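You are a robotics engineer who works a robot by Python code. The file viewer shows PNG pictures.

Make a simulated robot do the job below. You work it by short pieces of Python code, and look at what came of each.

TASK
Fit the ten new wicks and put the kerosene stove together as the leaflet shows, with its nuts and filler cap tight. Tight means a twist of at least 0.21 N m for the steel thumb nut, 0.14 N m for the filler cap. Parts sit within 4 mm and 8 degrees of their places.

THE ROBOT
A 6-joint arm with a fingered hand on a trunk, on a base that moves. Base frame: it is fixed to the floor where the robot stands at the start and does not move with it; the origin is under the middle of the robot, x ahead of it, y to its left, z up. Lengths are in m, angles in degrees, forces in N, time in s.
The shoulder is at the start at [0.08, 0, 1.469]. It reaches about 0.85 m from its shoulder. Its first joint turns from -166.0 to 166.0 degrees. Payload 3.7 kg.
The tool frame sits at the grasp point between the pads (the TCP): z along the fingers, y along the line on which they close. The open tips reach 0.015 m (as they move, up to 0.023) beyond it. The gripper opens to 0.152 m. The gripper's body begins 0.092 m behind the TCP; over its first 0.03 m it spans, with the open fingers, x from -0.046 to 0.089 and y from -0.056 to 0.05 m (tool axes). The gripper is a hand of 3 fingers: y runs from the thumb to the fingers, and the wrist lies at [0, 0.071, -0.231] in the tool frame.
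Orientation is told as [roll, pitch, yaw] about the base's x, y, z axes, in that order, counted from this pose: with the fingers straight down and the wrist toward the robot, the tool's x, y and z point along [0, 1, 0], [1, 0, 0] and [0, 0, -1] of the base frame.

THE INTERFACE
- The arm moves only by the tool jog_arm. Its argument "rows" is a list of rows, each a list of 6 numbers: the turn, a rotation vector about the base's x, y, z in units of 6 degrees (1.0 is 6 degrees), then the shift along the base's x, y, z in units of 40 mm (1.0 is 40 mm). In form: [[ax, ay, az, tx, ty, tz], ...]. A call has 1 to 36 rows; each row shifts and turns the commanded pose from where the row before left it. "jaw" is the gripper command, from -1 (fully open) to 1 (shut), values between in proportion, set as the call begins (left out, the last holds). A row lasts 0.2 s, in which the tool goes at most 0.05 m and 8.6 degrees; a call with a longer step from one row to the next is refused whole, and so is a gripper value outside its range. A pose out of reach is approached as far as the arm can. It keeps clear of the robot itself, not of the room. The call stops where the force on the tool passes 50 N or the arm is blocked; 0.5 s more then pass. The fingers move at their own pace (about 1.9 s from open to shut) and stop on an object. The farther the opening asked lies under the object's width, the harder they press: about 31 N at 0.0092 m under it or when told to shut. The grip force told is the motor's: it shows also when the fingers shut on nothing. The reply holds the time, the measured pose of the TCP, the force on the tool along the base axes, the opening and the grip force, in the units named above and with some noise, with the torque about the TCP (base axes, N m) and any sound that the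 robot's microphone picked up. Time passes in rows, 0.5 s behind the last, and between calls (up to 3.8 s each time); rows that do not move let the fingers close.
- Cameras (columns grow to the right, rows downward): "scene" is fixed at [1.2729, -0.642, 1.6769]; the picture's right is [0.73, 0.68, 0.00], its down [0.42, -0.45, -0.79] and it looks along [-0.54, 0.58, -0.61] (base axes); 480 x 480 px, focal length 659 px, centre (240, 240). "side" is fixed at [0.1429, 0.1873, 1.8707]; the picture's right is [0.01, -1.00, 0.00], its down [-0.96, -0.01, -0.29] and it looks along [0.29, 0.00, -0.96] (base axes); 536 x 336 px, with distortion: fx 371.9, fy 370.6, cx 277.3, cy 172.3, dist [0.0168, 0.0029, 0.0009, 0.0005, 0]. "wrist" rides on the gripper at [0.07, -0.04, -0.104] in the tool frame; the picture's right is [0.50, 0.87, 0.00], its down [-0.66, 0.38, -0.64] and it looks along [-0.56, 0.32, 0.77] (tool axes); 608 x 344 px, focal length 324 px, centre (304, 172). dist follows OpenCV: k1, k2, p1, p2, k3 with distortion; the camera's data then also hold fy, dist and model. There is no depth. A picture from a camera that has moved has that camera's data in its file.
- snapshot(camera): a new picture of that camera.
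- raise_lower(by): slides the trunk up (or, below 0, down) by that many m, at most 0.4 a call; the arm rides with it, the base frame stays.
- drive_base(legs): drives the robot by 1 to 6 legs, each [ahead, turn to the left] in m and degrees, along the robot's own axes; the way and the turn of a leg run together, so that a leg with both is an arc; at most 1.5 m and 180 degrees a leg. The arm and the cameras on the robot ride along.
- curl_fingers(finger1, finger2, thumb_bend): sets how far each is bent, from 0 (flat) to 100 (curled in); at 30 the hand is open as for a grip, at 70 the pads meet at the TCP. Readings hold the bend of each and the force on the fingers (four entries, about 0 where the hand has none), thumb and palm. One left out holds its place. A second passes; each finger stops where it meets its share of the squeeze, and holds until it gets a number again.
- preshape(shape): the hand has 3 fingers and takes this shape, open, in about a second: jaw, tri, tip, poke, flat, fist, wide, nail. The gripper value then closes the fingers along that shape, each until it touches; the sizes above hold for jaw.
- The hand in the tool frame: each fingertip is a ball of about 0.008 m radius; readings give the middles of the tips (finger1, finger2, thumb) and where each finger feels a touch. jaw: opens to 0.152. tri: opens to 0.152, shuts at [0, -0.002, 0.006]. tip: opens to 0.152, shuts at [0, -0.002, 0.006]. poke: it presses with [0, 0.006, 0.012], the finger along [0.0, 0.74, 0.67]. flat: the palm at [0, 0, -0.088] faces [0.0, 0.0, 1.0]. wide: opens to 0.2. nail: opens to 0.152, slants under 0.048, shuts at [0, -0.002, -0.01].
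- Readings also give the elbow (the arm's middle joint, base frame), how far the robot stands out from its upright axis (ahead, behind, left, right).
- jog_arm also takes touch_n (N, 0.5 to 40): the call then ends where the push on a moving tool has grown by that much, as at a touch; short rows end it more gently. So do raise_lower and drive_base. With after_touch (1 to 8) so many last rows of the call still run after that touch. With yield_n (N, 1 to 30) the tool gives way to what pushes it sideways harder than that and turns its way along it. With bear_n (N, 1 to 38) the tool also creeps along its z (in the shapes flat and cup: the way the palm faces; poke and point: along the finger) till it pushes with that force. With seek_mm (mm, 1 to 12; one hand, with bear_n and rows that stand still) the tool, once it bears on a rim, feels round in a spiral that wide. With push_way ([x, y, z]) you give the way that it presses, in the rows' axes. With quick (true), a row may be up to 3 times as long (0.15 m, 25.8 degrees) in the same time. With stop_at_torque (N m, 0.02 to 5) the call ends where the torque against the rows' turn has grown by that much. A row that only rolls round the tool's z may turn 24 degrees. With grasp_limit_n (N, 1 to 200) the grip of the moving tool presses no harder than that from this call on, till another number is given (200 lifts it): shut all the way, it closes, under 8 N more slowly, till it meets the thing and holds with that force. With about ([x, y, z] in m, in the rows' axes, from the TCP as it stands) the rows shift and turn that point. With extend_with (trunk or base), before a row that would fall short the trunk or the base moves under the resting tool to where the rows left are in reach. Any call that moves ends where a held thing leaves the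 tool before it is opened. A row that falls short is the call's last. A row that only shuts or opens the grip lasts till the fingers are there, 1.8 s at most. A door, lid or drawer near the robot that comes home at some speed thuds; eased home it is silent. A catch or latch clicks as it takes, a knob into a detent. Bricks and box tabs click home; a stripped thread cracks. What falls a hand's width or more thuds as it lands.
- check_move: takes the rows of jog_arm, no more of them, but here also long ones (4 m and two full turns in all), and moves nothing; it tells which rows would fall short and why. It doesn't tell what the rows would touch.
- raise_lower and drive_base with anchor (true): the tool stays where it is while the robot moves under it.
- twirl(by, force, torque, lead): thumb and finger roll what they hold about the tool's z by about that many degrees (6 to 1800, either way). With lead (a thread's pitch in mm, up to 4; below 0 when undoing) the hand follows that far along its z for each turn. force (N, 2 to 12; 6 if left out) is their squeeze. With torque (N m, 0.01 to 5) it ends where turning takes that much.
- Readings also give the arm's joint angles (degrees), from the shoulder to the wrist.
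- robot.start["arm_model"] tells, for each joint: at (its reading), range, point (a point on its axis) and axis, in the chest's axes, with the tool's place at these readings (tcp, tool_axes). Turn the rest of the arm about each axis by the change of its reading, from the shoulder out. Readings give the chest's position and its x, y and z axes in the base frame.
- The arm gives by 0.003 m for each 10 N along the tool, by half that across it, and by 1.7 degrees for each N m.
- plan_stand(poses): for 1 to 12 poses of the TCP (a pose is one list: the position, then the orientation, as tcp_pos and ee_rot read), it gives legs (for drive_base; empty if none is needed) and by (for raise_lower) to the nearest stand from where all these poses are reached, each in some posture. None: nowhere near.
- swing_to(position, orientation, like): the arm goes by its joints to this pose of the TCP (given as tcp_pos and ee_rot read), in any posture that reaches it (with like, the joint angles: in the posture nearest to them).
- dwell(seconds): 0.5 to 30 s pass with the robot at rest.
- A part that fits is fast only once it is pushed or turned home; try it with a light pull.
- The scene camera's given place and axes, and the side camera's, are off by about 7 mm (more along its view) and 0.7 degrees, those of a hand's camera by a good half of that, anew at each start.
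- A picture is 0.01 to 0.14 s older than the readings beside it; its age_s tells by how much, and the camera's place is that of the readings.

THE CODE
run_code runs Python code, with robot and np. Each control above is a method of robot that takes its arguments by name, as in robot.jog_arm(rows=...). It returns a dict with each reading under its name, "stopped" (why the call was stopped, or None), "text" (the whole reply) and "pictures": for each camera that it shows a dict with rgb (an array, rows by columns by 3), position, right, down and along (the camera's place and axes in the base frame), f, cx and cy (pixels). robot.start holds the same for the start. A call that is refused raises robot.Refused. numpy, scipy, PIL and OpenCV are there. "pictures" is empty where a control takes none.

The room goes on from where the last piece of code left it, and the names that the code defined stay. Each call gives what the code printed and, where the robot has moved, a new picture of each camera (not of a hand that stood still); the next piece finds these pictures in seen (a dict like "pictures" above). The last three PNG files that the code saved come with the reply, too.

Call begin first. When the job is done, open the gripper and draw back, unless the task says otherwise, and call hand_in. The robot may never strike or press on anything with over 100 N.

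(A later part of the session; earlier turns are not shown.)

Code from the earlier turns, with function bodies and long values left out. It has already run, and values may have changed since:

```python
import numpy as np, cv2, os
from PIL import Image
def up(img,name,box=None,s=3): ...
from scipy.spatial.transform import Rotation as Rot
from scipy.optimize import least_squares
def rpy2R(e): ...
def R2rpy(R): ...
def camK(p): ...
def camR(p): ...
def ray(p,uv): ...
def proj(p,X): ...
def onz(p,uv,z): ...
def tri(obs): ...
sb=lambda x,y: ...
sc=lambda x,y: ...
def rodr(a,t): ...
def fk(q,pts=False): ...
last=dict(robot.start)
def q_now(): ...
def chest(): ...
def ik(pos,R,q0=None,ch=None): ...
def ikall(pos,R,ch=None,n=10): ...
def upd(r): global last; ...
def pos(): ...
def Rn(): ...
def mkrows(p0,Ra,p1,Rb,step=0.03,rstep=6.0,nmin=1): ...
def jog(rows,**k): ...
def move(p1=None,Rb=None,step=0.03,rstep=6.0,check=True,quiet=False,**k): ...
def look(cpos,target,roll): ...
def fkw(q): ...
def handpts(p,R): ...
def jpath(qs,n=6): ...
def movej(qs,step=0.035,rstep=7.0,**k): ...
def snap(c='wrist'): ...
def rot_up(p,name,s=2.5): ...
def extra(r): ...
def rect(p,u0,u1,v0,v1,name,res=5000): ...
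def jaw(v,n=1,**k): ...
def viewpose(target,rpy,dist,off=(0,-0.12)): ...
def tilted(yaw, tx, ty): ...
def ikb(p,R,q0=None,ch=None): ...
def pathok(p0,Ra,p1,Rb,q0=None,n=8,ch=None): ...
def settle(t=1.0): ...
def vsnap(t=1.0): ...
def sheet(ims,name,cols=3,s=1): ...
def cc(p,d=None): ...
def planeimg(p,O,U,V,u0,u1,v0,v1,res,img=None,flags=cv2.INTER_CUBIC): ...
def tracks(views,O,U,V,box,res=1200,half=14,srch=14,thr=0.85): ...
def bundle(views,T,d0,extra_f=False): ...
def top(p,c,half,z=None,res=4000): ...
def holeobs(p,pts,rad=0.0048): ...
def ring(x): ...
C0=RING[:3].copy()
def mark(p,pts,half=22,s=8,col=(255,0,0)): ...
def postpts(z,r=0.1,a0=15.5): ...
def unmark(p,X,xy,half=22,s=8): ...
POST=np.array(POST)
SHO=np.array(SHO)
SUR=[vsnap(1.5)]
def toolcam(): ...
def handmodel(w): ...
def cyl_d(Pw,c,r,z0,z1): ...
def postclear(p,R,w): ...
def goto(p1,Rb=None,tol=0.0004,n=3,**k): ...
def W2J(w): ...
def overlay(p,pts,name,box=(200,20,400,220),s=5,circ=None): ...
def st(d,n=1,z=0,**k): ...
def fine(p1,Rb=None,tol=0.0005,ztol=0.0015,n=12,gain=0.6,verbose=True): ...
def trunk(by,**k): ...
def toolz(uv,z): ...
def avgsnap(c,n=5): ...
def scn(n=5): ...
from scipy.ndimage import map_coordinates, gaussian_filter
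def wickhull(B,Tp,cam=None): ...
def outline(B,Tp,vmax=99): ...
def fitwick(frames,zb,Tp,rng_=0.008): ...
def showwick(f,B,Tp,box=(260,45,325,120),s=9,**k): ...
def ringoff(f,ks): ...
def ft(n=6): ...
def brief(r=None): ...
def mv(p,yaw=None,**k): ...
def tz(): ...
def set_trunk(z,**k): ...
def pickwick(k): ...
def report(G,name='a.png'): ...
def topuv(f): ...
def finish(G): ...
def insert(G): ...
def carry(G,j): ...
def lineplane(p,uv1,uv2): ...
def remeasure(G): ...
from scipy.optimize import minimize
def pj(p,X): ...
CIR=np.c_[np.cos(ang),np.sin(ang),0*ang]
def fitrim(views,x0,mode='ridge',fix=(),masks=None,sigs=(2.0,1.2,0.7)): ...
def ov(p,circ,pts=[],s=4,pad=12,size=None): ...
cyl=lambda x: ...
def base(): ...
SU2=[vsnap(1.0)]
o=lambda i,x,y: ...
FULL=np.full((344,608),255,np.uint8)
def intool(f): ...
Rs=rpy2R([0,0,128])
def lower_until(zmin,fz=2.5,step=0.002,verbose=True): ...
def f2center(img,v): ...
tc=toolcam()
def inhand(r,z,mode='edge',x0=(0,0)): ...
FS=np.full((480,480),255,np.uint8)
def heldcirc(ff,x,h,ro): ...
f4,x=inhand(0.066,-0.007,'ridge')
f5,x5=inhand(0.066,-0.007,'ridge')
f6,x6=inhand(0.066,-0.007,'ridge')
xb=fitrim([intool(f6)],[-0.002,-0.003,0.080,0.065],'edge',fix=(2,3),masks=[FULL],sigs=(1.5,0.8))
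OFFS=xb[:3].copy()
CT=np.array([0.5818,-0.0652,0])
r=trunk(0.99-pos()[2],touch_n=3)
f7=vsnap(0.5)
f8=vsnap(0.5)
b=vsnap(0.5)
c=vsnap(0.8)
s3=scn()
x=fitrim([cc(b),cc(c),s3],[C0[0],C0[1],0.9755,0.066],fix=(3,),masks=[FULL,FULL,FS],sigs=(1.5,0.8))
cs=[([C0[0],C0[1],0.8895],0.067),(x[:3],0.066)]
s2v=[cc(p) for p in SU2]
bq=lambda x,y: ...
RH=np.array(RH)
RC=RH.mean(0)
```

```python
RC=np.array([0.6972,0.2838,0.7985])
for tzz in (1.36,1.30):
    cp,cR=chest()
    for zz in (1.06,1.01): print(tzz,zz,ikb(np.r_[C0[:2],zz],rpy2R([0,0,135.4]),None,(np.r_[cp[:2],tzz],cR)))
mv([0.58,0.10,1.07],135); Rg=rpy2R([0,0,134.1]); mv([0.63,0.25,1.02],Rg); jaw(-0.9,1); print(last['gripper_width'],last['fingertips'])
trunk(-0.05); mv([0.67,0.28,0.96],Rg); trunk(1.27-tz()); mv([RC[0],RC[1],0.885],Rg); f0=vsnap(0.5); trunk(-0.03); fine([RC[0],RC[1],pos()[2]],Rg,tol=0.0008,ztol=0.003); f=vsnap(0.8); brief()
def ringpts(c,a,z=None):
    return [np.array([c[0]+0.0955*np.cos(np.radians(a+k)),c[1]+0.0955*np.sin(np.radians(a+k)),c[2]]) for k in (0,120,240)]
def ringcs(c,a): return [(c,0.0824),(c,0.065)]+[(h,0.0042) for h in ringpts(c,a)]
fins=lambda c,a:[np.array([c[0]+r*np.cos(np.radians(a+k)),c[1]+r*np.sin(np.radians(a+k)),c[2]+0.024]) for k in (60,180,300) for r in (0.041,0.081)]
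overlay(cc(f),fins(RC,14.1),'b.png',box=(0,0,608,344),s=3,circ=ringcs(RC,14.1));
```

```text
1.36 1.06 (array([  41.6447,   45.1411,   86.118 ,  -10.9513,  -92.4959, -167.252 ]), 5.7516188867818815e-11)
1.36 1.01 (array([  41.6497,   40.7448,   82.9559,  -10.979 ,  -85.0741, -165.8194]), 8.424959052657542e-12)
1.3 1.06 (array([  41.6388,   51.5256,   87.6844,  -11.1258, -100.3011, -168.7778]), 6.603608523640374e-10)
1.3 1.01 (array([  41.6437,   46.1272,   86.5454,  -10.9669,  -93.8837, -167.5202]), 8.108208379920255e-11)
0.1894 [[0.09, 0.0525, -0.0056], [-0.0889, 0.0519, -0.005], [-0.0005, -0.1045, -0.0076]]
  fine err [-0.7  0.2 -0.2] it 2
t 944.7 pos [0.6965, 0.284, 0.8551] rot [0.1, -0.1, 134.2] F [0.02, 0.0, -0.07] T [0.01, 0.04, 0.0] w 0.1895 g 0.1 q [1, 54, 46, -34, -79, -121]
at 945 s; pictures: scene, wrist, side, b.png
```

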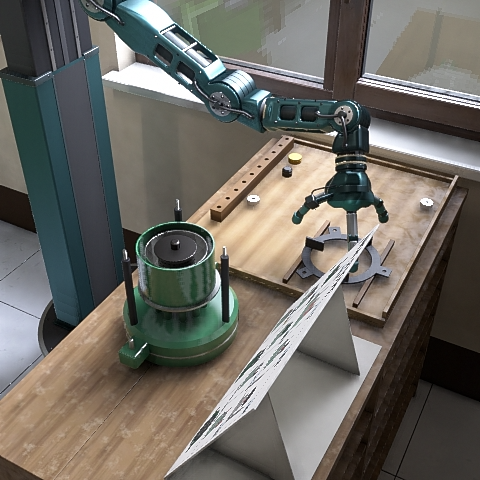

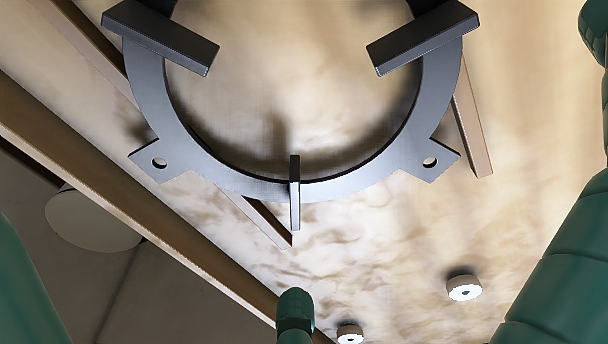

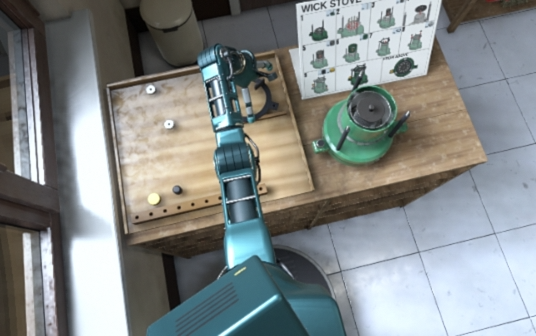

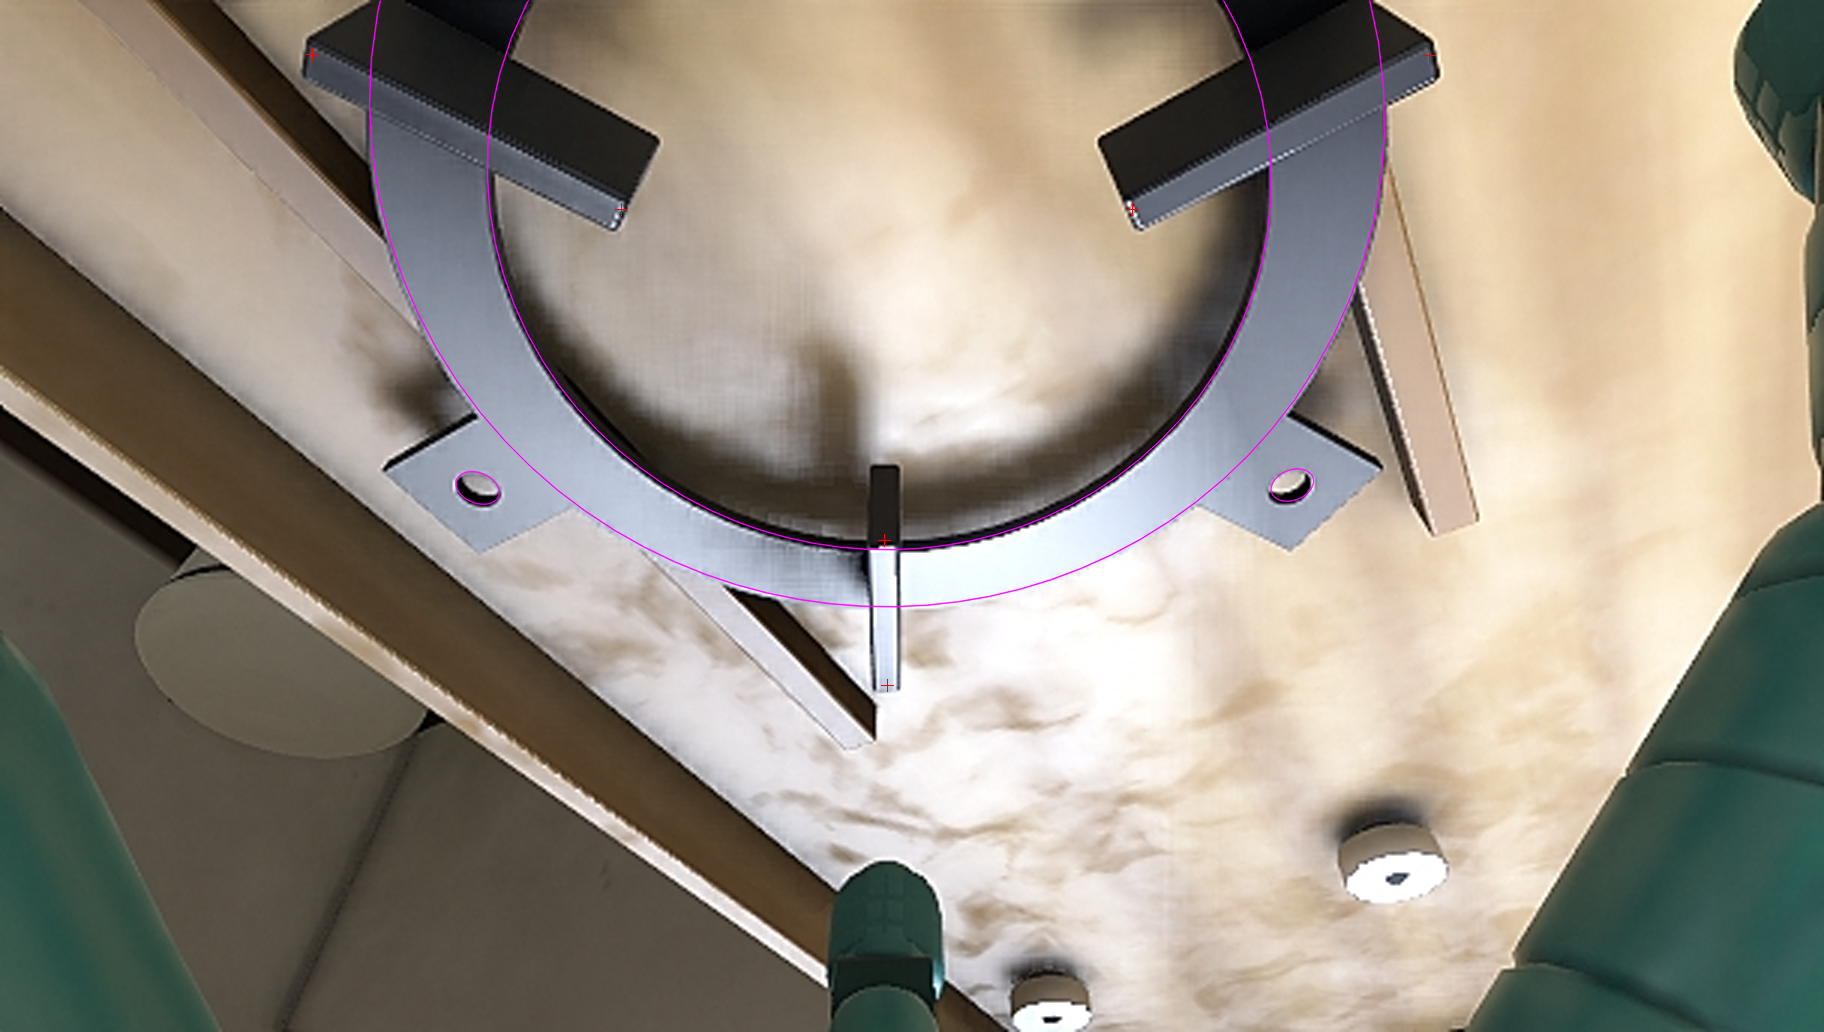

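```python
r=trunk(0.8195-pos()[2],touch_n=4); brief(); assert not r['stopped']
jaw(1-2*0.174/0.2,1); brief(); print(last['fingertips'],last['finger forces'],last.get('touch'))
jaw(1,3,grasp_limit_n=7); brief(); print(last['fingertips'],last['finger forces'],last.get('touch')); a=vsnap(0.5)
jaw(1,3,grasp_limit_n=18); brief(); print(last['fingertips'],last['finger forces'],last.get('touch')); zg=pos()[2]
trunk(0.012); b=vsnap(1.0); brief(); print(last['fingertips'],last['finger forces'],last.get('touch'))
sheet([a['rgb'],b['rgb']],'a.png',1,2)
```

```text
t 947.4 pos [0.6964, 0.2838, 0.8203] rot [0.1, -0.1, 134.2] F [1.7, -0.6, 0.1] T [0.02, 0.01, -0.03] w 0.1895 g 0.1 q [1, 54, 46, -34, -79, -121]
t 948.7 pos [0.6963, 0.2838, 0.8202] rot [0.1, -0.1, 134.2] F [-0.23, -0.06, 0.07] T [0.04, -0.01, -0.01] w 0.1709 g 0.1 q [1, 54, 46, -34, -79, -121]
[[0.0823, 0.0466, 0.0007], [-0.0822, 0.0468, -0.0001], [-0.0004, -0.0952, -0.0004]] [0.0, 0.0, 0.1, 0.0, 0.1, 0.0] None
t 950.0 pos [0.6977, 0.2838, 0.8195] rot [0.2, -0.1, 134.2] F [-0.89, 0.26, 0.42] T [-0.04, 0.07, 0.04] w 0.1614 g 7.2 q [1, 54, 46, -34, -79, -121]
[[0.0775, 0.0439, 0.0042], [-0.0757, 0.0438, 0.0047], [0.0002, -0.0885, 0.0033]] [7.7, 7.1, 0.1, 0.0, 5.1, 0.0] [[0.0699, 0.0406, -0.0075], [-0.0692, 0.0401, -0.008], [-0.0001, -0.0815, -0.0066]]
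t 951.6 pos [0.6981, 0.2836, 0.8195] rot [0.2, 0.0, 134.2] F [-1.24, 0.32, 0.42] T [-0.04, 0.01, -0.02] w 0.1596 g 18.1 q [1, 54, 46, -34, -79, -121]
[[0.0757, 0.0434, 0.004], [-0.0751, 0.0436, 0.0038], [-0.0004, -0.087, 0.0043]] [18.8, 18.7, 0.0, 0.0, 18.0, 0.0] [[0.0695, 0.0408, -0.0079], [-0.0699, 0.0405, -0.0078], [0.0003, -0.0811, -0.0066]]
t 953.5 pos [0.6975, 0.2838, 0.8323] rot [0.1, -0.1, 134.2] F [-0.03, 0.21, -4.19] T [-0.01, -0.01, 0.01] w 0.155 g 17.8 q [1, 54, 47, -34, -80, -122]
[[0.0757, 0.0434, 0.004], [-0.0751, 0.0436, 0.0038], [-0.0003, -0.0875, 0.0036]] [18.7, 18.7, 0.0, 0.1, 18.4, 0.1] [[0.0701, 0.0412, -0.0062], [-0.0697, 0.0396, -0.0084], [-0.0002, -0.0808, -0.0055]]
at 954 s; pictures: scene, wrist, side, a.png
```

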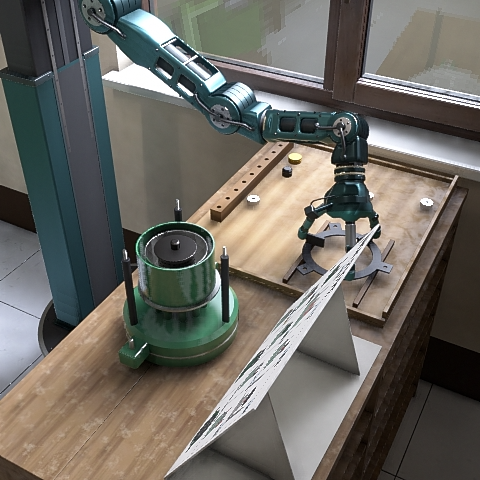

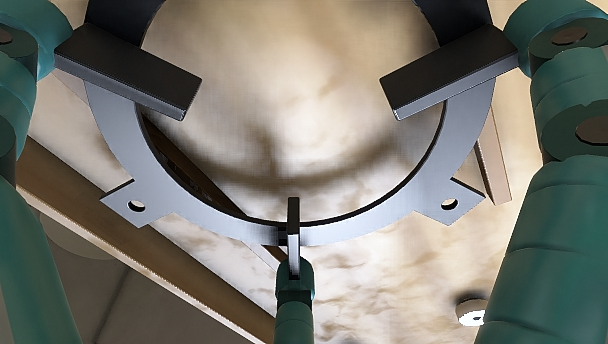

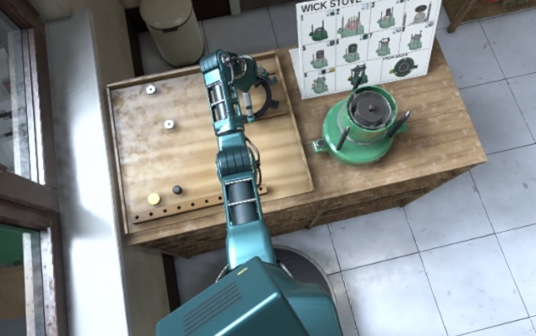

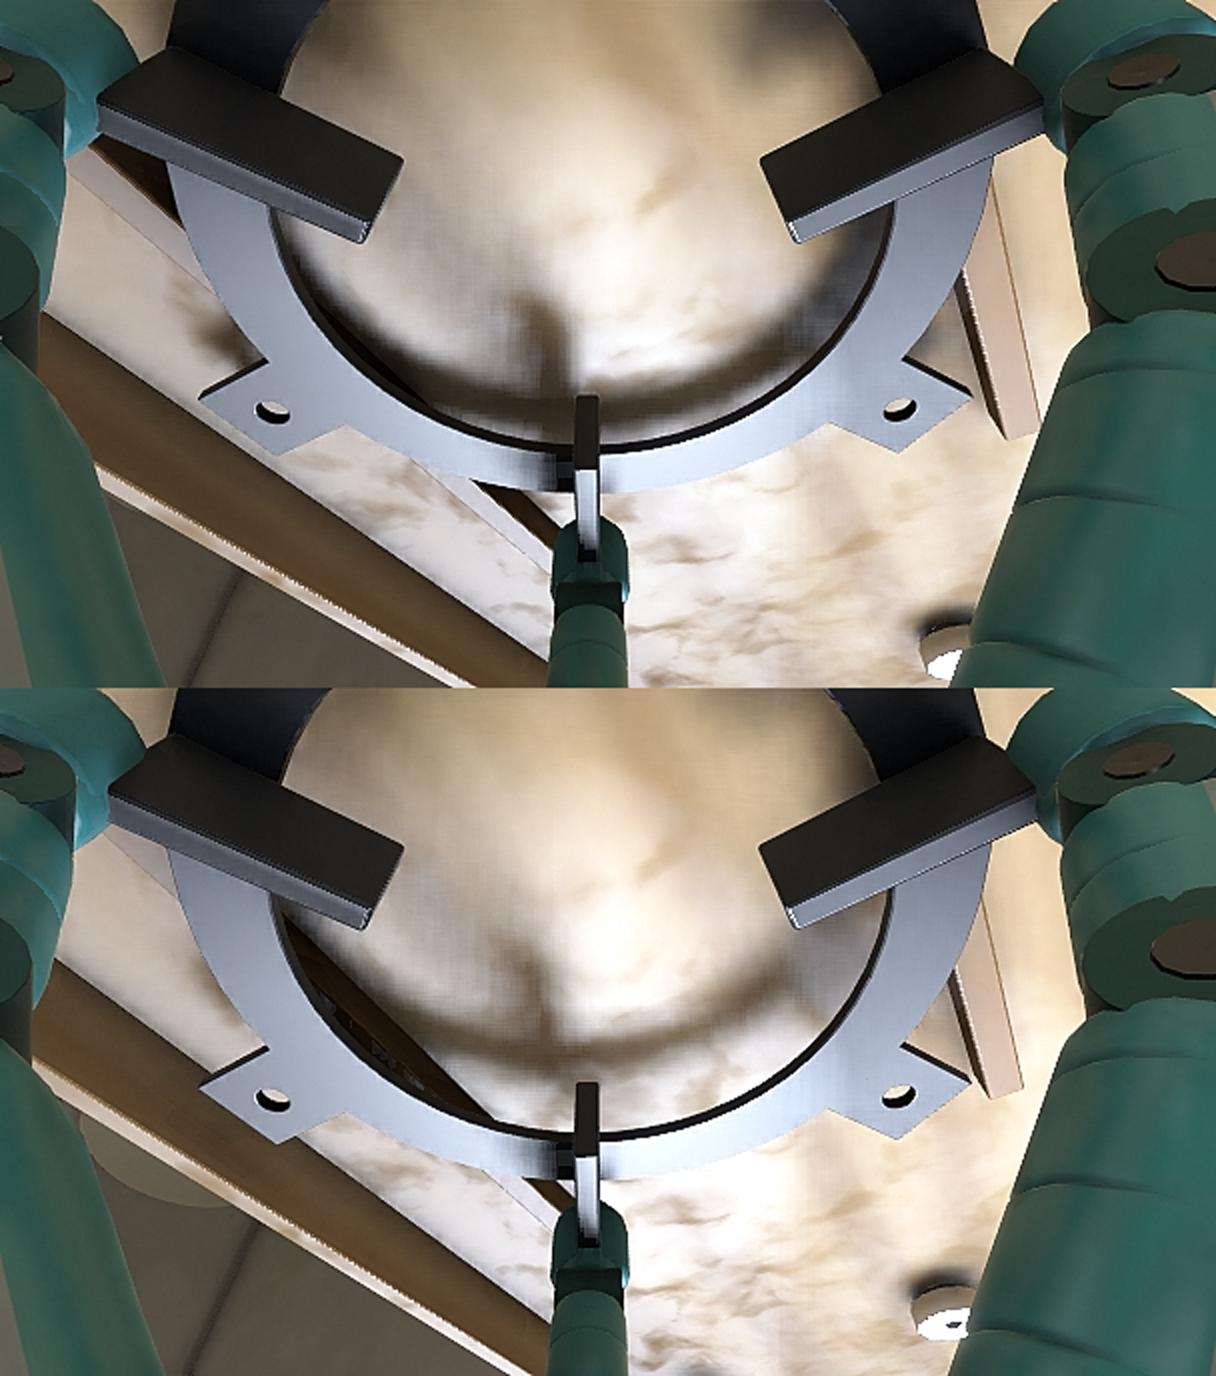

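```python
def fitring(ff,x0=None):
    # pose in the tool frame: x,y,z,yaw,tilt x,tilt y
    x=np.array([0,0,0.021,0,0,0.]) if x0 is None else np.array(x0,float)
    A=np.radians(np.arange(0,360,2.)); 
    def arc(r,rngs): return np.array([[r*np.cos(a),r*np.sin(a),0] for a in A if any(lo<=np.degrees(a)<=hi for lo,hi in rngs)])
    M=[arc(0.0824,[(54,78),(102,144),(156,198),(222,246)]),arc(0.065,[(54,144),(156,246)])]
    for a in (90,210):
        e=np.array([np.cos(np.radians(a)),np.sin(np.radians(a)),0]);n=np.array([-e[1],e[0],0])
        M.append(0.0955*e+0.0042*CIR[::3]); M.append(np.array([e*s+n*sg*0.0125 for s in np.arange(0.085,0.108,0.002) for sg in (1,-1)]))
    M=np.vstack(M); g=ff['rgb'].astype(float).mean(2); sc_=np.array([1e-3,1e-3,1e-3,0.01,0.01,0.01])
    T=lambda x,M:M@Rot.from_rotvec([x[4],x[5],x[3]]).as_matrix().T+x[:3]
    for sg in (1.5,0.8):
        I=np.sqrt(np.hypot(gaussian_filter(g,sg,order=(0,1)),gaussian_filter(g,sg,order=(1,0))))
        def f(y):
            uv=pj(tc,T(x+y*sc_,M)); return -map_coordinates(I,[uv[:,1],uv[:,0]],order=1).sum()+0.5*(y[4]**2+y[5]**2)
        r=minimize(f,np.zeros(6),method='Powell',options=dict(xtol=0.01,ftol=1e-4),bounds=[(-3,3)]*6); x=x+r.x*sc_
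    H=T(x,np.array([[0.0955*np.cos(np.radians(a)),0.0955*np.sin(np.radians(a)),0] for a in (90,210,330)]))
    return x,H,T(x,M)
for d in ([0,0,0.012],[0,0,-0.006],[-0.01,0,0],[0.01,0,0]): st(d,1,1)
c=vsnap(2.0); brief()
for ff in (a,b,c): x,H,M=fitring(ff); print(x[:3]*1000,np.degrees(x[3:]))
assert np.abs(c['rgb'][190:222,120:155].astype(float)-b['rgb'][190:222,120:155]).mean()<40
trunk(1.37-tz()); mv([0.63,0.25,1.0],Rg,step=0.015); mv([0.60,0.17,1.06],Rg,step=0.015); d=vsnap(0.5); x,H,M=fitring(d); print(x[:3]*1000,np.degrees(x[3:]))
Rr=rpy2R([0,0,135.3]); mv([C0[0],C0[1],1.06],Rr,step=0.015); f=vsnap(1.0); brief(); x,H,M=fitring(f); print(x[:3]*1000,np.degrees(x[3:]))
im=overlay(cc(f),list(POST)+list(SHO),None,box=(60,60,548,300),s=3)
for q_ in pj(tc,M): cv2.circle(im,tuple(np.round((q_-[60,60]+.5)*3-.5).astype(int).tolist()),1,(0,255,0),-1)
Image.fromarray(im).save('a.png')
```

```text
t 960.0 pos [0.6976, 0.2838, 0.839] rot [0.1, -0.1, 134.2] F [-0.12, -0.27, -3.83] T [0.02, 0.02, -0.01] w 0.1517 g 18.1 q [1, 55, 48, -34, -81, -122]
[-0.3333 -0.082  18.7826] [0.0814 0.1155 0.0054]
[-0.5511 -0.0206 19.3627] [ 0.0225  0.0883 -0.1037]
[-0.5736  0.493  19.4395] [ 0.1249 -0.1078 -0.3736]
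[-0.6502  0.6422 19.6556] [ 0.0342 -0.2332 -0.3929]
t 971.6 pos [0.5821, -0.0663, 1.0618] rot [-0.5, 0.0, 135.2] F [0.08, -0.39, -3.91] T [0.03, -0.03, 0.02] w 0.1519 g 17.7 q [42, 44, 86, -11, -91, -167]
[-0.6328  0.9086 19.4861] [ 0.0306 -0.3066 -0.177 ]
at 972 s; pictures: scene, wrist, side, a.png
```

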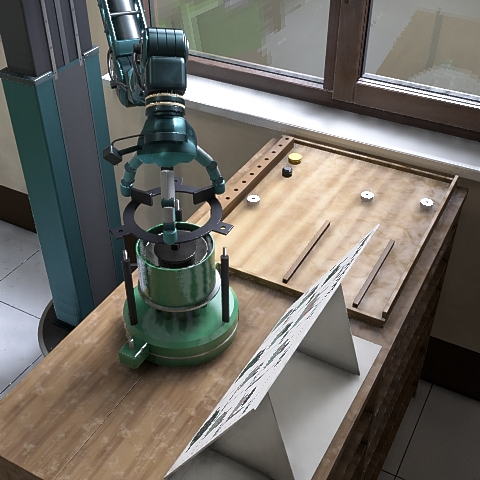

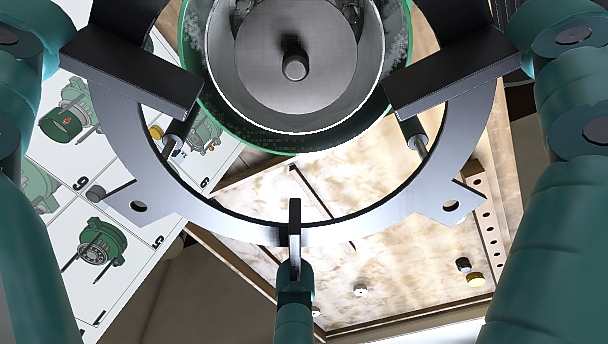

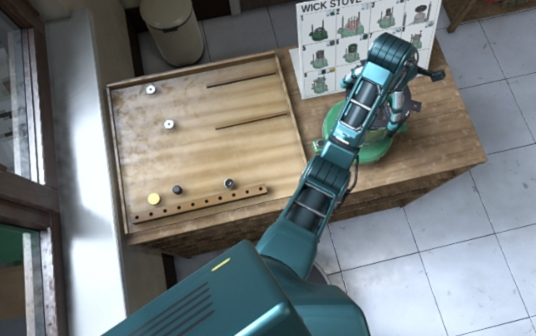

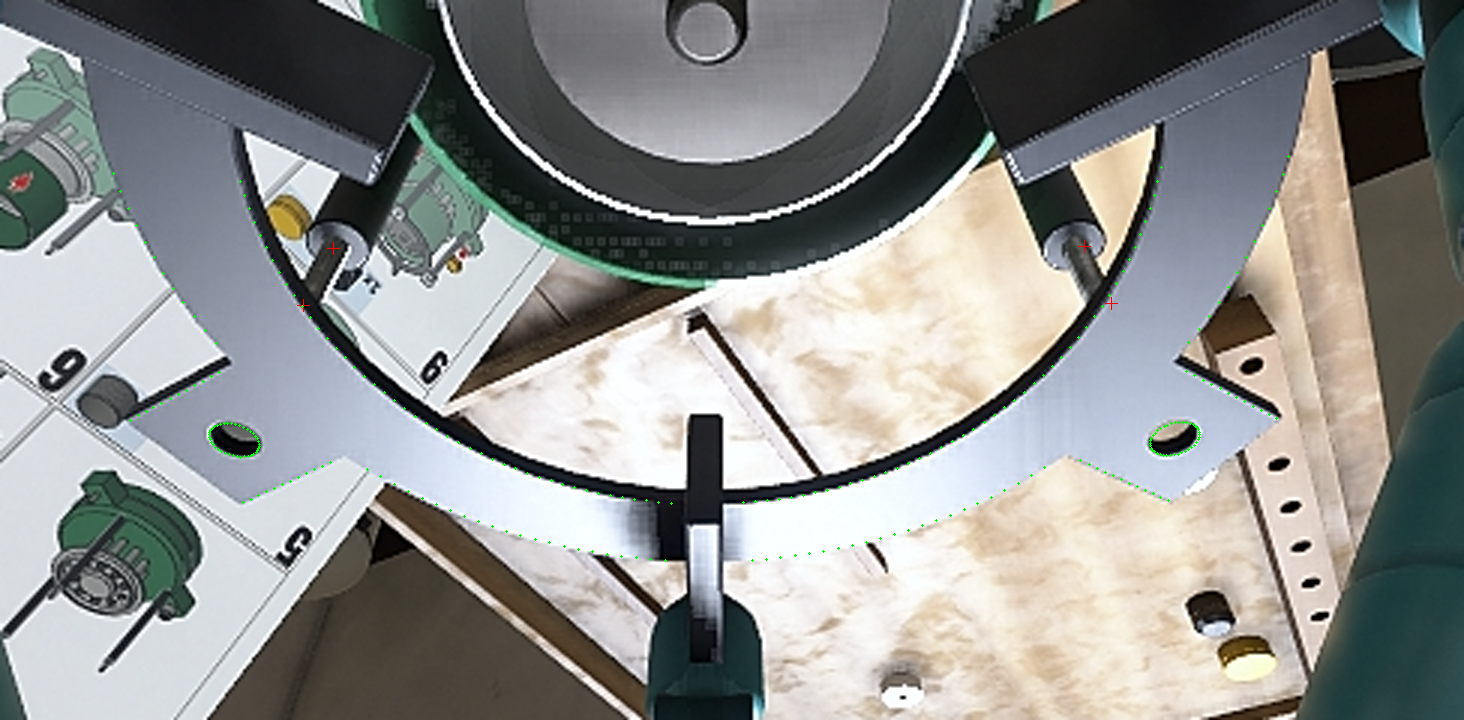

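```python
def postfit(ff):
    p=cc(ff); uv=[]
    for k in (0,1):
        best=None
        x=fitrim([p],np.r_[SHO[k],0.0068],'edge',fix=(2,3),masks=[FULL],sigs=(1.5,0.8)); uv.append(pj(p,[x[:3]])[0])
    def pts(y): return np.array([[y[0]+0.0955*np.cos(np.radians(y[3]+a)),y[1]+0.0955*np.sin(np.radians(y[3]+a)),y[2]] for a in (0,120)])
    r=least_squares(lambda y:(pj(p,pts(y))-uv).ravel(),[C0[0],C0[1],0.9842,15.4],x_scale=[.01,.01,.01,5]); return r.x,np.array(uv)
fine(np.r_[C0[:2],1.06],Rr,tol=0.0007,ztol=0.003)
f=vsnap(1.0); y,uv=postfit(f); print(y,uv); x,H,M=fitring(f); print(x[:3]*1000,np.degrees(x[3:]))
Hw=H@f['R'].T+f['tcp']; cw=Hw.mean(0); print('ring',cw,[np.degrees(np.arctan2(*(h-cw)[1::-1])).round(2) for h in Hw],Hw[:,2])
print(fitrim([cc(f)],[C0[0],C0[1],0.9654,0.0534],fix=(3,),masks=[FULL],sigs=(1.5,0.8)))
ims=[]
for u_ in uv:
    X_=onz(cc(f),u_,0.9842); ims.append(ov(cc(f),[(X_,0.0068)],[X_],pad=10))
sheet(ims,'a.png',2)
```

```text
fine err [-0.6  0.4 -0.6] it 1
[ 0.58   -0.0653  0.9896 15.3759] [[167.7395 149.8692]
 [424.9049 148.5774]]
[-0.592   0.9509 19.502 ] [ 0.0737 -0.2924 -0.2097]
ring [ 0.5807 -0.0638  1.0399] [np.float64(135.03), np.float64(15.03), np.float64(-104.97)] [1.0404 1.0398 1.0395]
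[ 0.5818 -0.0658  0.9646  0.0534]
at 973 s; pictures: scene, wrist, side, a.png
```

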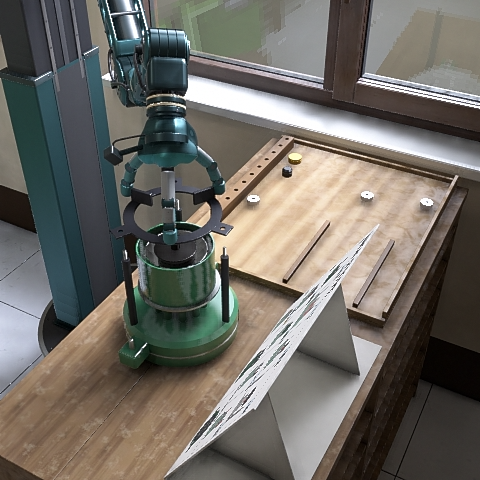

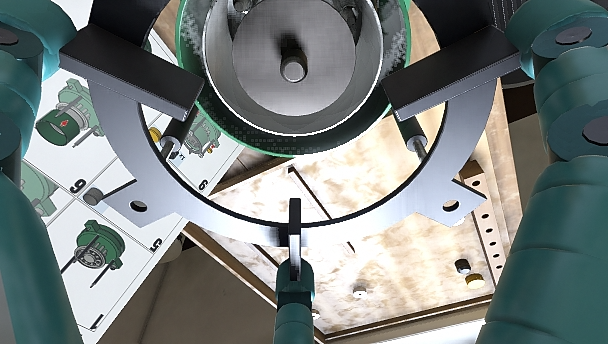

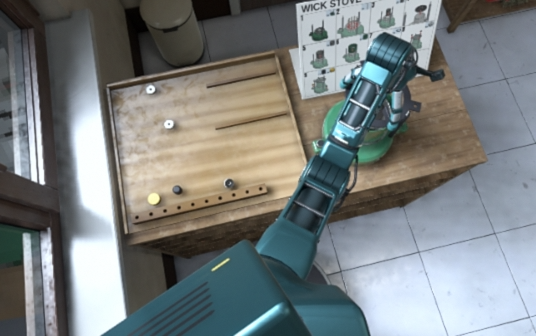

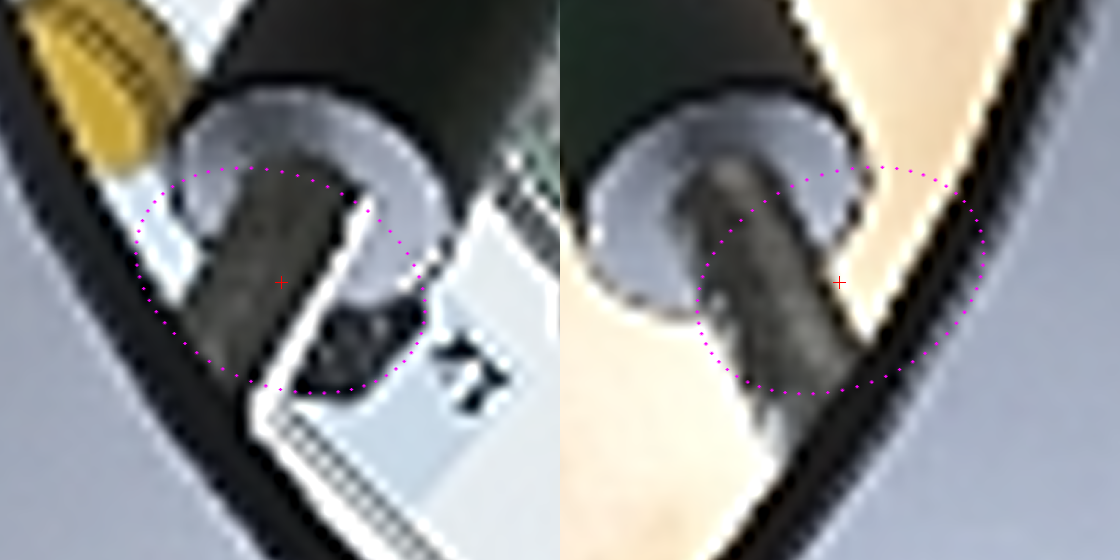

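```python
def unov(p,circ,xy,pad=12,size=560):
    uv=np.vstack([pj(p,np.array(c)+r*CIR) for c,r in circ]); c=(uv.min(0)+uv.max(0))/2; h=(uv.max(0)-uv.min(0)).max()/2+pad
    return c-h+(np.array(xy)%size)/(size/(2*h))
p=cc(f); uv2=np.array([unov(p,[(onz(p,u_,0.9842),0.0068)],xy,10) for u_,xy in zip(uv,[(311,197),(728,199)])]); print(uv2,pj(p,SHO[:2]))
def pts(y): return np.array([[y[0]+0.0955*np.cos(np.radians(y[3]+a)),y[1]+0.0955*np.sin(np.radians(y[3]+a)),y[2]] for a in (0,120)])
y=least_squares(lambda y:(pj(p,pts(y))-uv2).ravel(),[C0[0],C0[1],0.9842,15.4],x_scale=[.01,.01,.01,5]).x; print(y)
print(p['position'],f['tcp']+f['R']@tc['position'])
```

```text
[[169.9679 143.5722]
 [416.763  142.4865]] [[168.6405 145.7893]
 [419.8404 144.5826]]
[ 0.5825 -0.0639  0.9798 15.3427]
[ 0.5581 -0.1374  1.1588] [ 0.5579 -0.1369  1.1592]
at 973 s; pictures: none, as the robot has not moved
```

```python
XH=np.array([-0.0006,0.00095,0.0195]); CT=np.array([0.5822,-0.0644,0])
Rr=rpy2R([0,0,135.5])
trunk(1.035-pos()[2]); jog([[0,0,0.3/6,0,0,0]]); fine(np.r_[(CT-Rr@XH)[:2],pos()[2]],Rr,tol=0.0005,ztol=0.003); brief(); a=vsnap(0.5)
lower_until(1.018,fz=1.5); b=vsnap(0.5); brief()
sheet([overlay(cc(ff),[],None,box=(80,130,510,250),s=3) for ff in (a,b)],'a.png',1)
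```

```text
fine err [ 0.  -0.3  0.4] it 2
t 977.0 pos [0.5825, -0.0658, 1.0353] rot [0.1, 0.0, 135.1] F [-0.2, 0.4, -4.5] T [0.01, 0.02, 0.0] w 0.1519 g 19.0 q [42, 44, 86, -11, -91, -167]
    [ 0.5816 -0.0657  1.0326] [0.24 0.22 0.36] [0.0, -0.02, 0.03]
    [ 0.5816 -0.0638  1.032 ] [0.35 0.04 0.63] [0.0, 0.01, 0.03]
    [ 0.5821 -0.0653  1.0292] [0.04 0.4  0.48] [-0.01, -0.01, -0.03]
    [ 0.5812 -0.0647  1.0278] [0.3  0.45 0.19] [0.03, 0.01, 0.02]
    [ 0.5821 -0.0646  1.0247] [0.7  0.2  0.99] [-0.07, -0.04, 0.07]
    [ 0.5821 -0.0652  1.0229] [2.09 0.54 0.68] [0.03, 0.03, 0.04]
    [ 0.5817 -0.0645  1.0215] [2.13 0.97 0.51] [0.01, -0.03, 0.03]
    [ 0.5815 -0.0646  1.0192] [0.67 0.11 0.65] [-0.02, -0.04, 0.04]
    [ 0.5825 -0.0651  1.0173] [2.59 0.92 1.14] [0.01, -0.11, 0.03]
t 992.5 pos [0.5825, -0.0651, 1.0173] rot [-0.1, 0.1, 135.2] F [1.79, 0.6, -3.34] T [0.01, -0.06, 0.02] w 0.1519 g 18.1 q [42, 44, 86, -11, -91, -167]
at 992 s; pictures: scene, wrist, side, a.png
```

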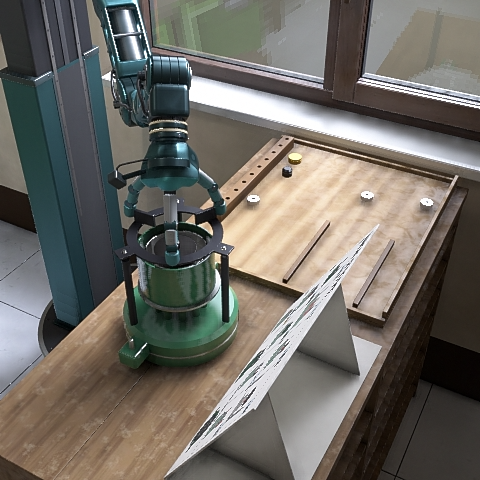

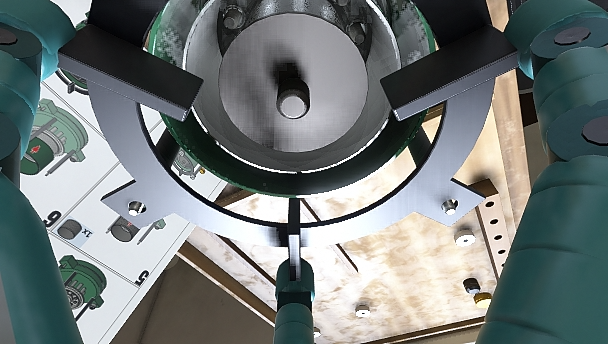

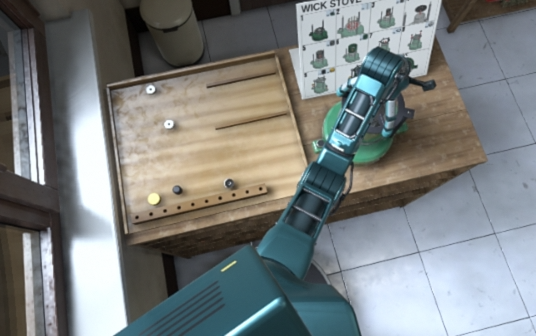

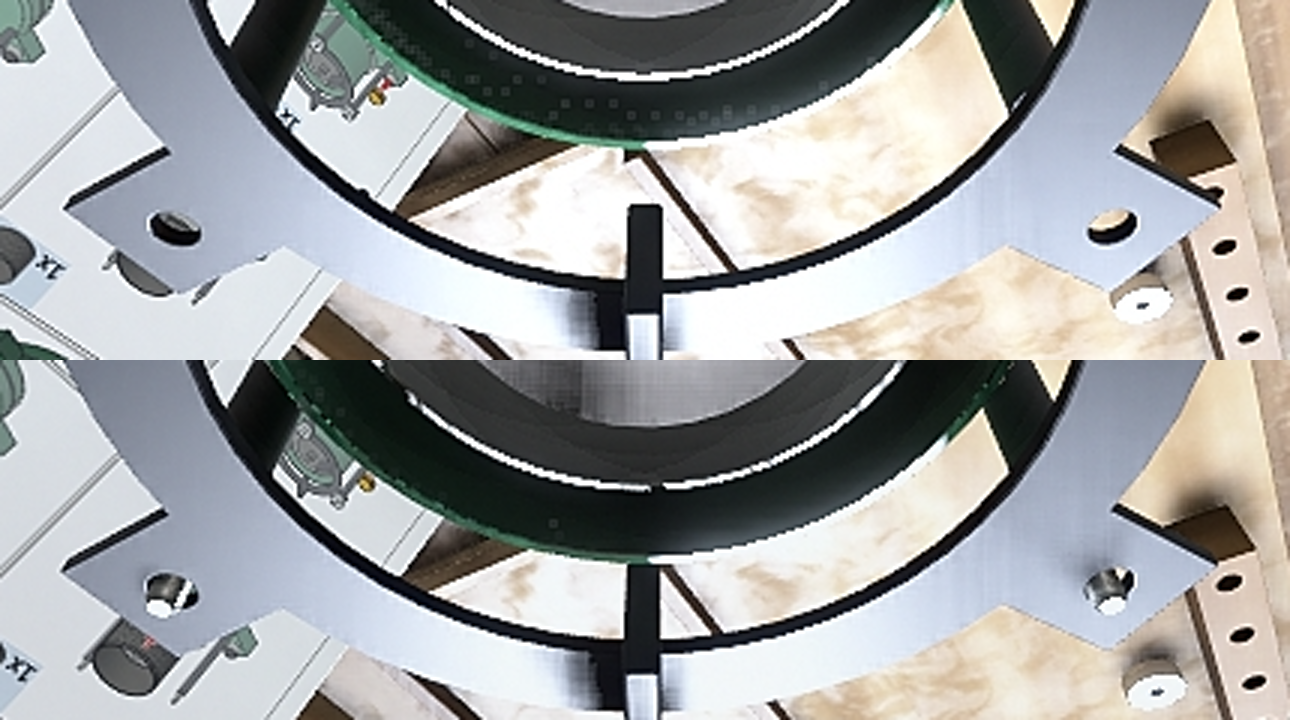

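```python
st([0.0007,0.0002,0],1,1)
lower_until(0.998,fz=5); brief(); b=vsnap(0.5)
jaw(1-2*0.185/0.2,2); brief(); a=vsnap(0.5); trunk(0.06); b2=vsnap(0.5)
mv([pos()[0],pos()[1],1.08]); upd(robot.preshape(shape='jaw')); mv([0.555,-0.12,1.08],122); c=vsnap(0.8); s3=scn()
RCS=np.array([0.5817,-0.0652,0.987])
x=fitrim([cc(b2),cc(c),s3],np.r_[RCS,0.0824],'edge',fix=(3,),masks=[FULL,FULL,FS],sigs=(1.2,0.8)); print(x)
sheet([ov(cc(c),ringcs(x[:3],15.4),size=800,pad=25),ov(s3,ringcs(x[:3],15.4),size=800,pad=15)],'a.png',2)
```

```text
[ 0.5823 -0.0657  1.0158] [-0.19 -0.49  0.42] [-0.03, 0.05, 0.02]
    [ 0.5818 -0.0654  1.0131] [-0.61 -0.41  0.41] [0.02, -0.02, 0.01]
    [ 0.583  -0.0642  1.0117] [-0.41 -0.19  0.08] [-0.03, 0.01, 0.0]
    [ 0.5823 -0.0638  1.0104] [-0.14 -0.62  0.09] [0.0, -0.01, -0.01]
    [ 0.5819 -0.0641  1.008 ] [-0.22 -0.27  0.14] [0.01, 0.0, 0.01]
    [ 0.5823 -0.0638  1.0071] [-0.02 -0.5   1.8 ] [-0.1, 0.04, 0.06]
    [ 0.5818 -0.0654  1.0067] [ 0.32 -0.69  5.64] [-0.14, 0.09, 0.03]
t 1004.8 pos [0.5818, -0.0654, 1.0067] rot [0.4, 0.1, 135.2] F [0.52, -0.24, 1.37] T [-0.14, 0.09, 0.03] w 0.1519 g 17.6 q [41, 44, 86, -12, -91, -167]
t 1007.7 pos [0.5818, -0.0655, 1.0069] rot [0.4, 0.0, 135.2] F [-0.04, 0.29, -0.2] T [0.0, 0.03, -0.02] w 0.1873 g 0.0 q [41, 44, 86, -12, -91, -167]
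[ 0.5814 -0.0656  0.9866  0.0824]
at 1014 s; pictures: scene, wrist, side, a.png
```

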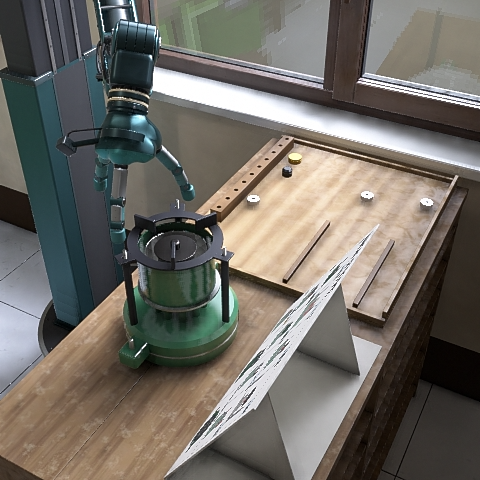

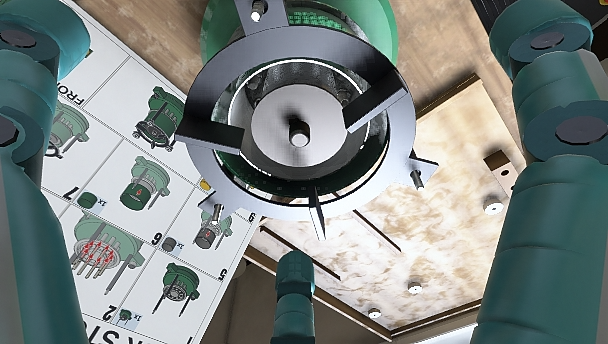

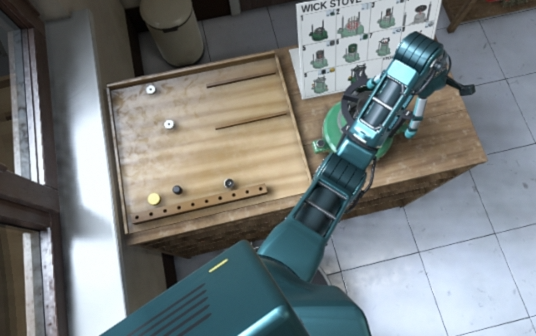

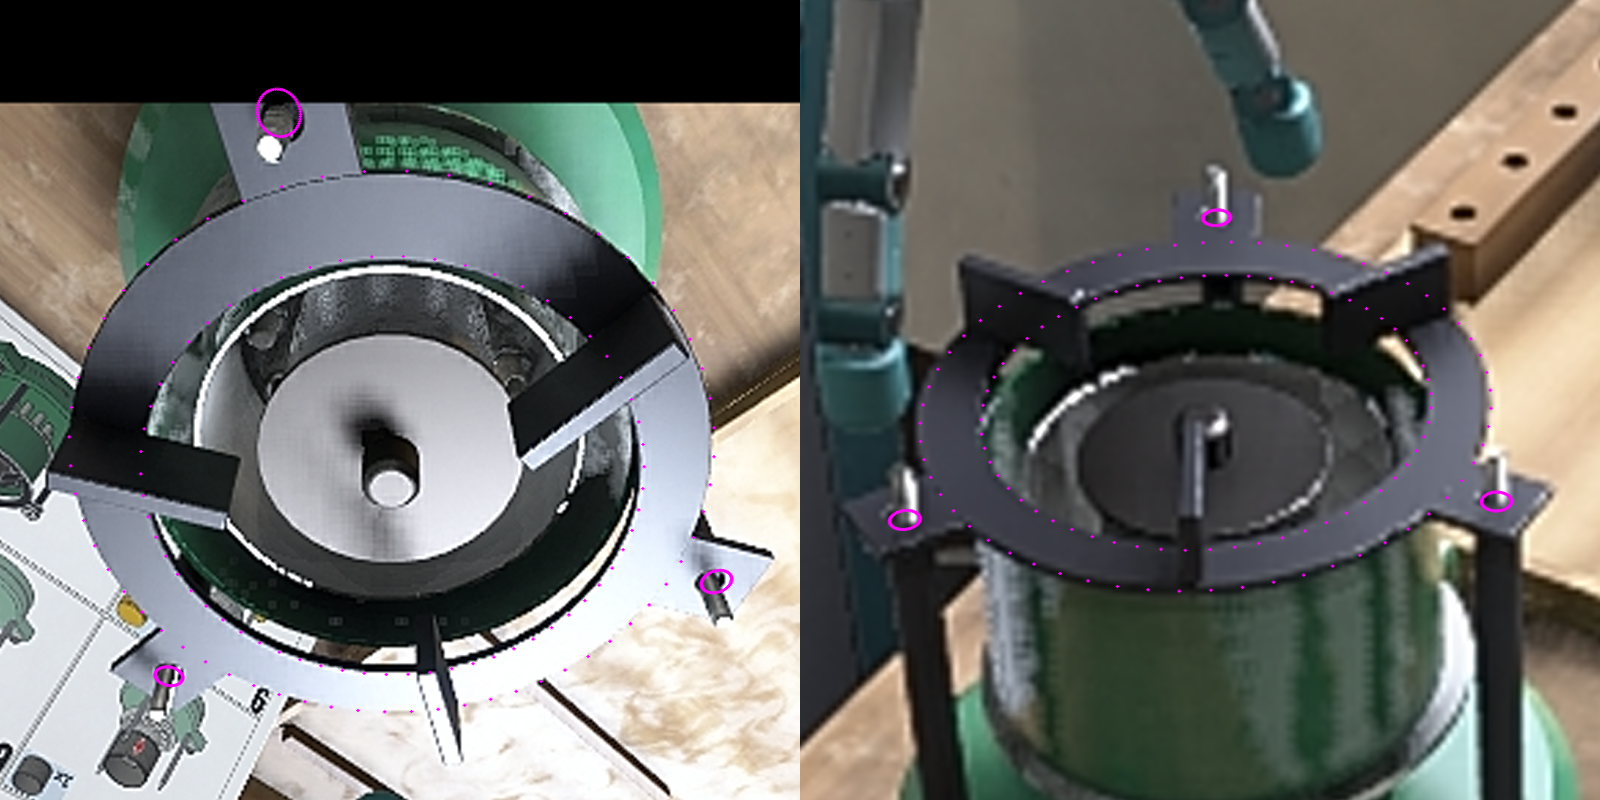

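```python
ss=[cc(p) for p in SUR]
o=lambda i,x,y:(ss[i],(x%608,y%344))
N3,e=tri([o(0,304,115.5),o(1,850,131),o(2,1456,164)]);print(N3,e)
N3=fitrim(ss[:3],np.r_[N3,0.0144],'edge',sigs=(1,0.7));print(N3)
CAP=fitrim([ss[3],ss[4],ss[5],ss[7]],[0.366,0.540,0.80,0.0175],'edge',sigs=(2,1,0.7));print(CAP)
KN,e=tri([o(1,818,243),o(2,1442,328),o(3,210,468),o(5,1466,432),o(7,1030,894)]);print(KN,e)
sheet([ov(ss[i],[(CAP[:3],CAP[3]),([CAP[0],CAP[1],0.785],CAP[3])],size=400,pad=8) for i in (1,3,4,5)]+[ov(ss[i],[(KN,0.009),([KN[0],KN[1],0.785],0.012)],size=400,pad=8) for i in (1,2,3,5)]+[ov(ss[i],[(N3[:3],N3[3]),([N3[0],N3[1],0.785],0.015)],size=400,pad=8) for i in (0,1,2,6)],'a.png',4)
mv([0.54,0.10,1.08],142); upd(robot.preshape(shape='tip')); jaw(W2J(0.046),1)
set_trunk(1.44); mv([0.45,0.28,1.0],165); Rg=rpy2R([0,0,165]); mv([N3[0],N3[1],0.90],Rg); mv([N3[0],N3[1],0.865],Rg); f0=vsnap(0.5); trunk(-0.03); fine([N3[0],N3[1],pos()[2]],Rg,tol=0.0008,ztol=0.003); f=vsnap(0.8); brief()
x=fitrim([cc(f0),cc(f)],N3,'edge',fix=(2,3),masks=[FULL,FULL],sigs=(1.5,0.8));print(x-N3)
sheet([overlay(cc(ff),[],None,box=(190,0,400,210),s=4,circ=[(N3[:3],N3[3])]) for ff in (f0,f)],'b.png',2)
```

```text
[0.4153 0.3218 0.8037] [0.0005, 0.0004, 0.0002]
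[0.4155 0.3213 0.8039 0.0139]
[0.3665 0.5409 0.8011 0.0171]
[0.3937 0.4758 0.8047] [0.0009, 0.0008, 0.0009, 0.0004, 0.0006]
  fine err [-0.7  0.   0. ] it 0
t 1027.7 pos [0.4148, 0.3213, 0.8353] rot [0.1, -0.2, 165.1] F [0.1, -0.09, 0.1] T [0.01, 0.01, 0.02] w 0.0464 g 0.0 q [-14, -3, 100, -28, -68, -133]
[0.0001 0.0013 0.     0.    ]
at 1028 s; pictures: scene, wrist, side, a.png, b.png
```

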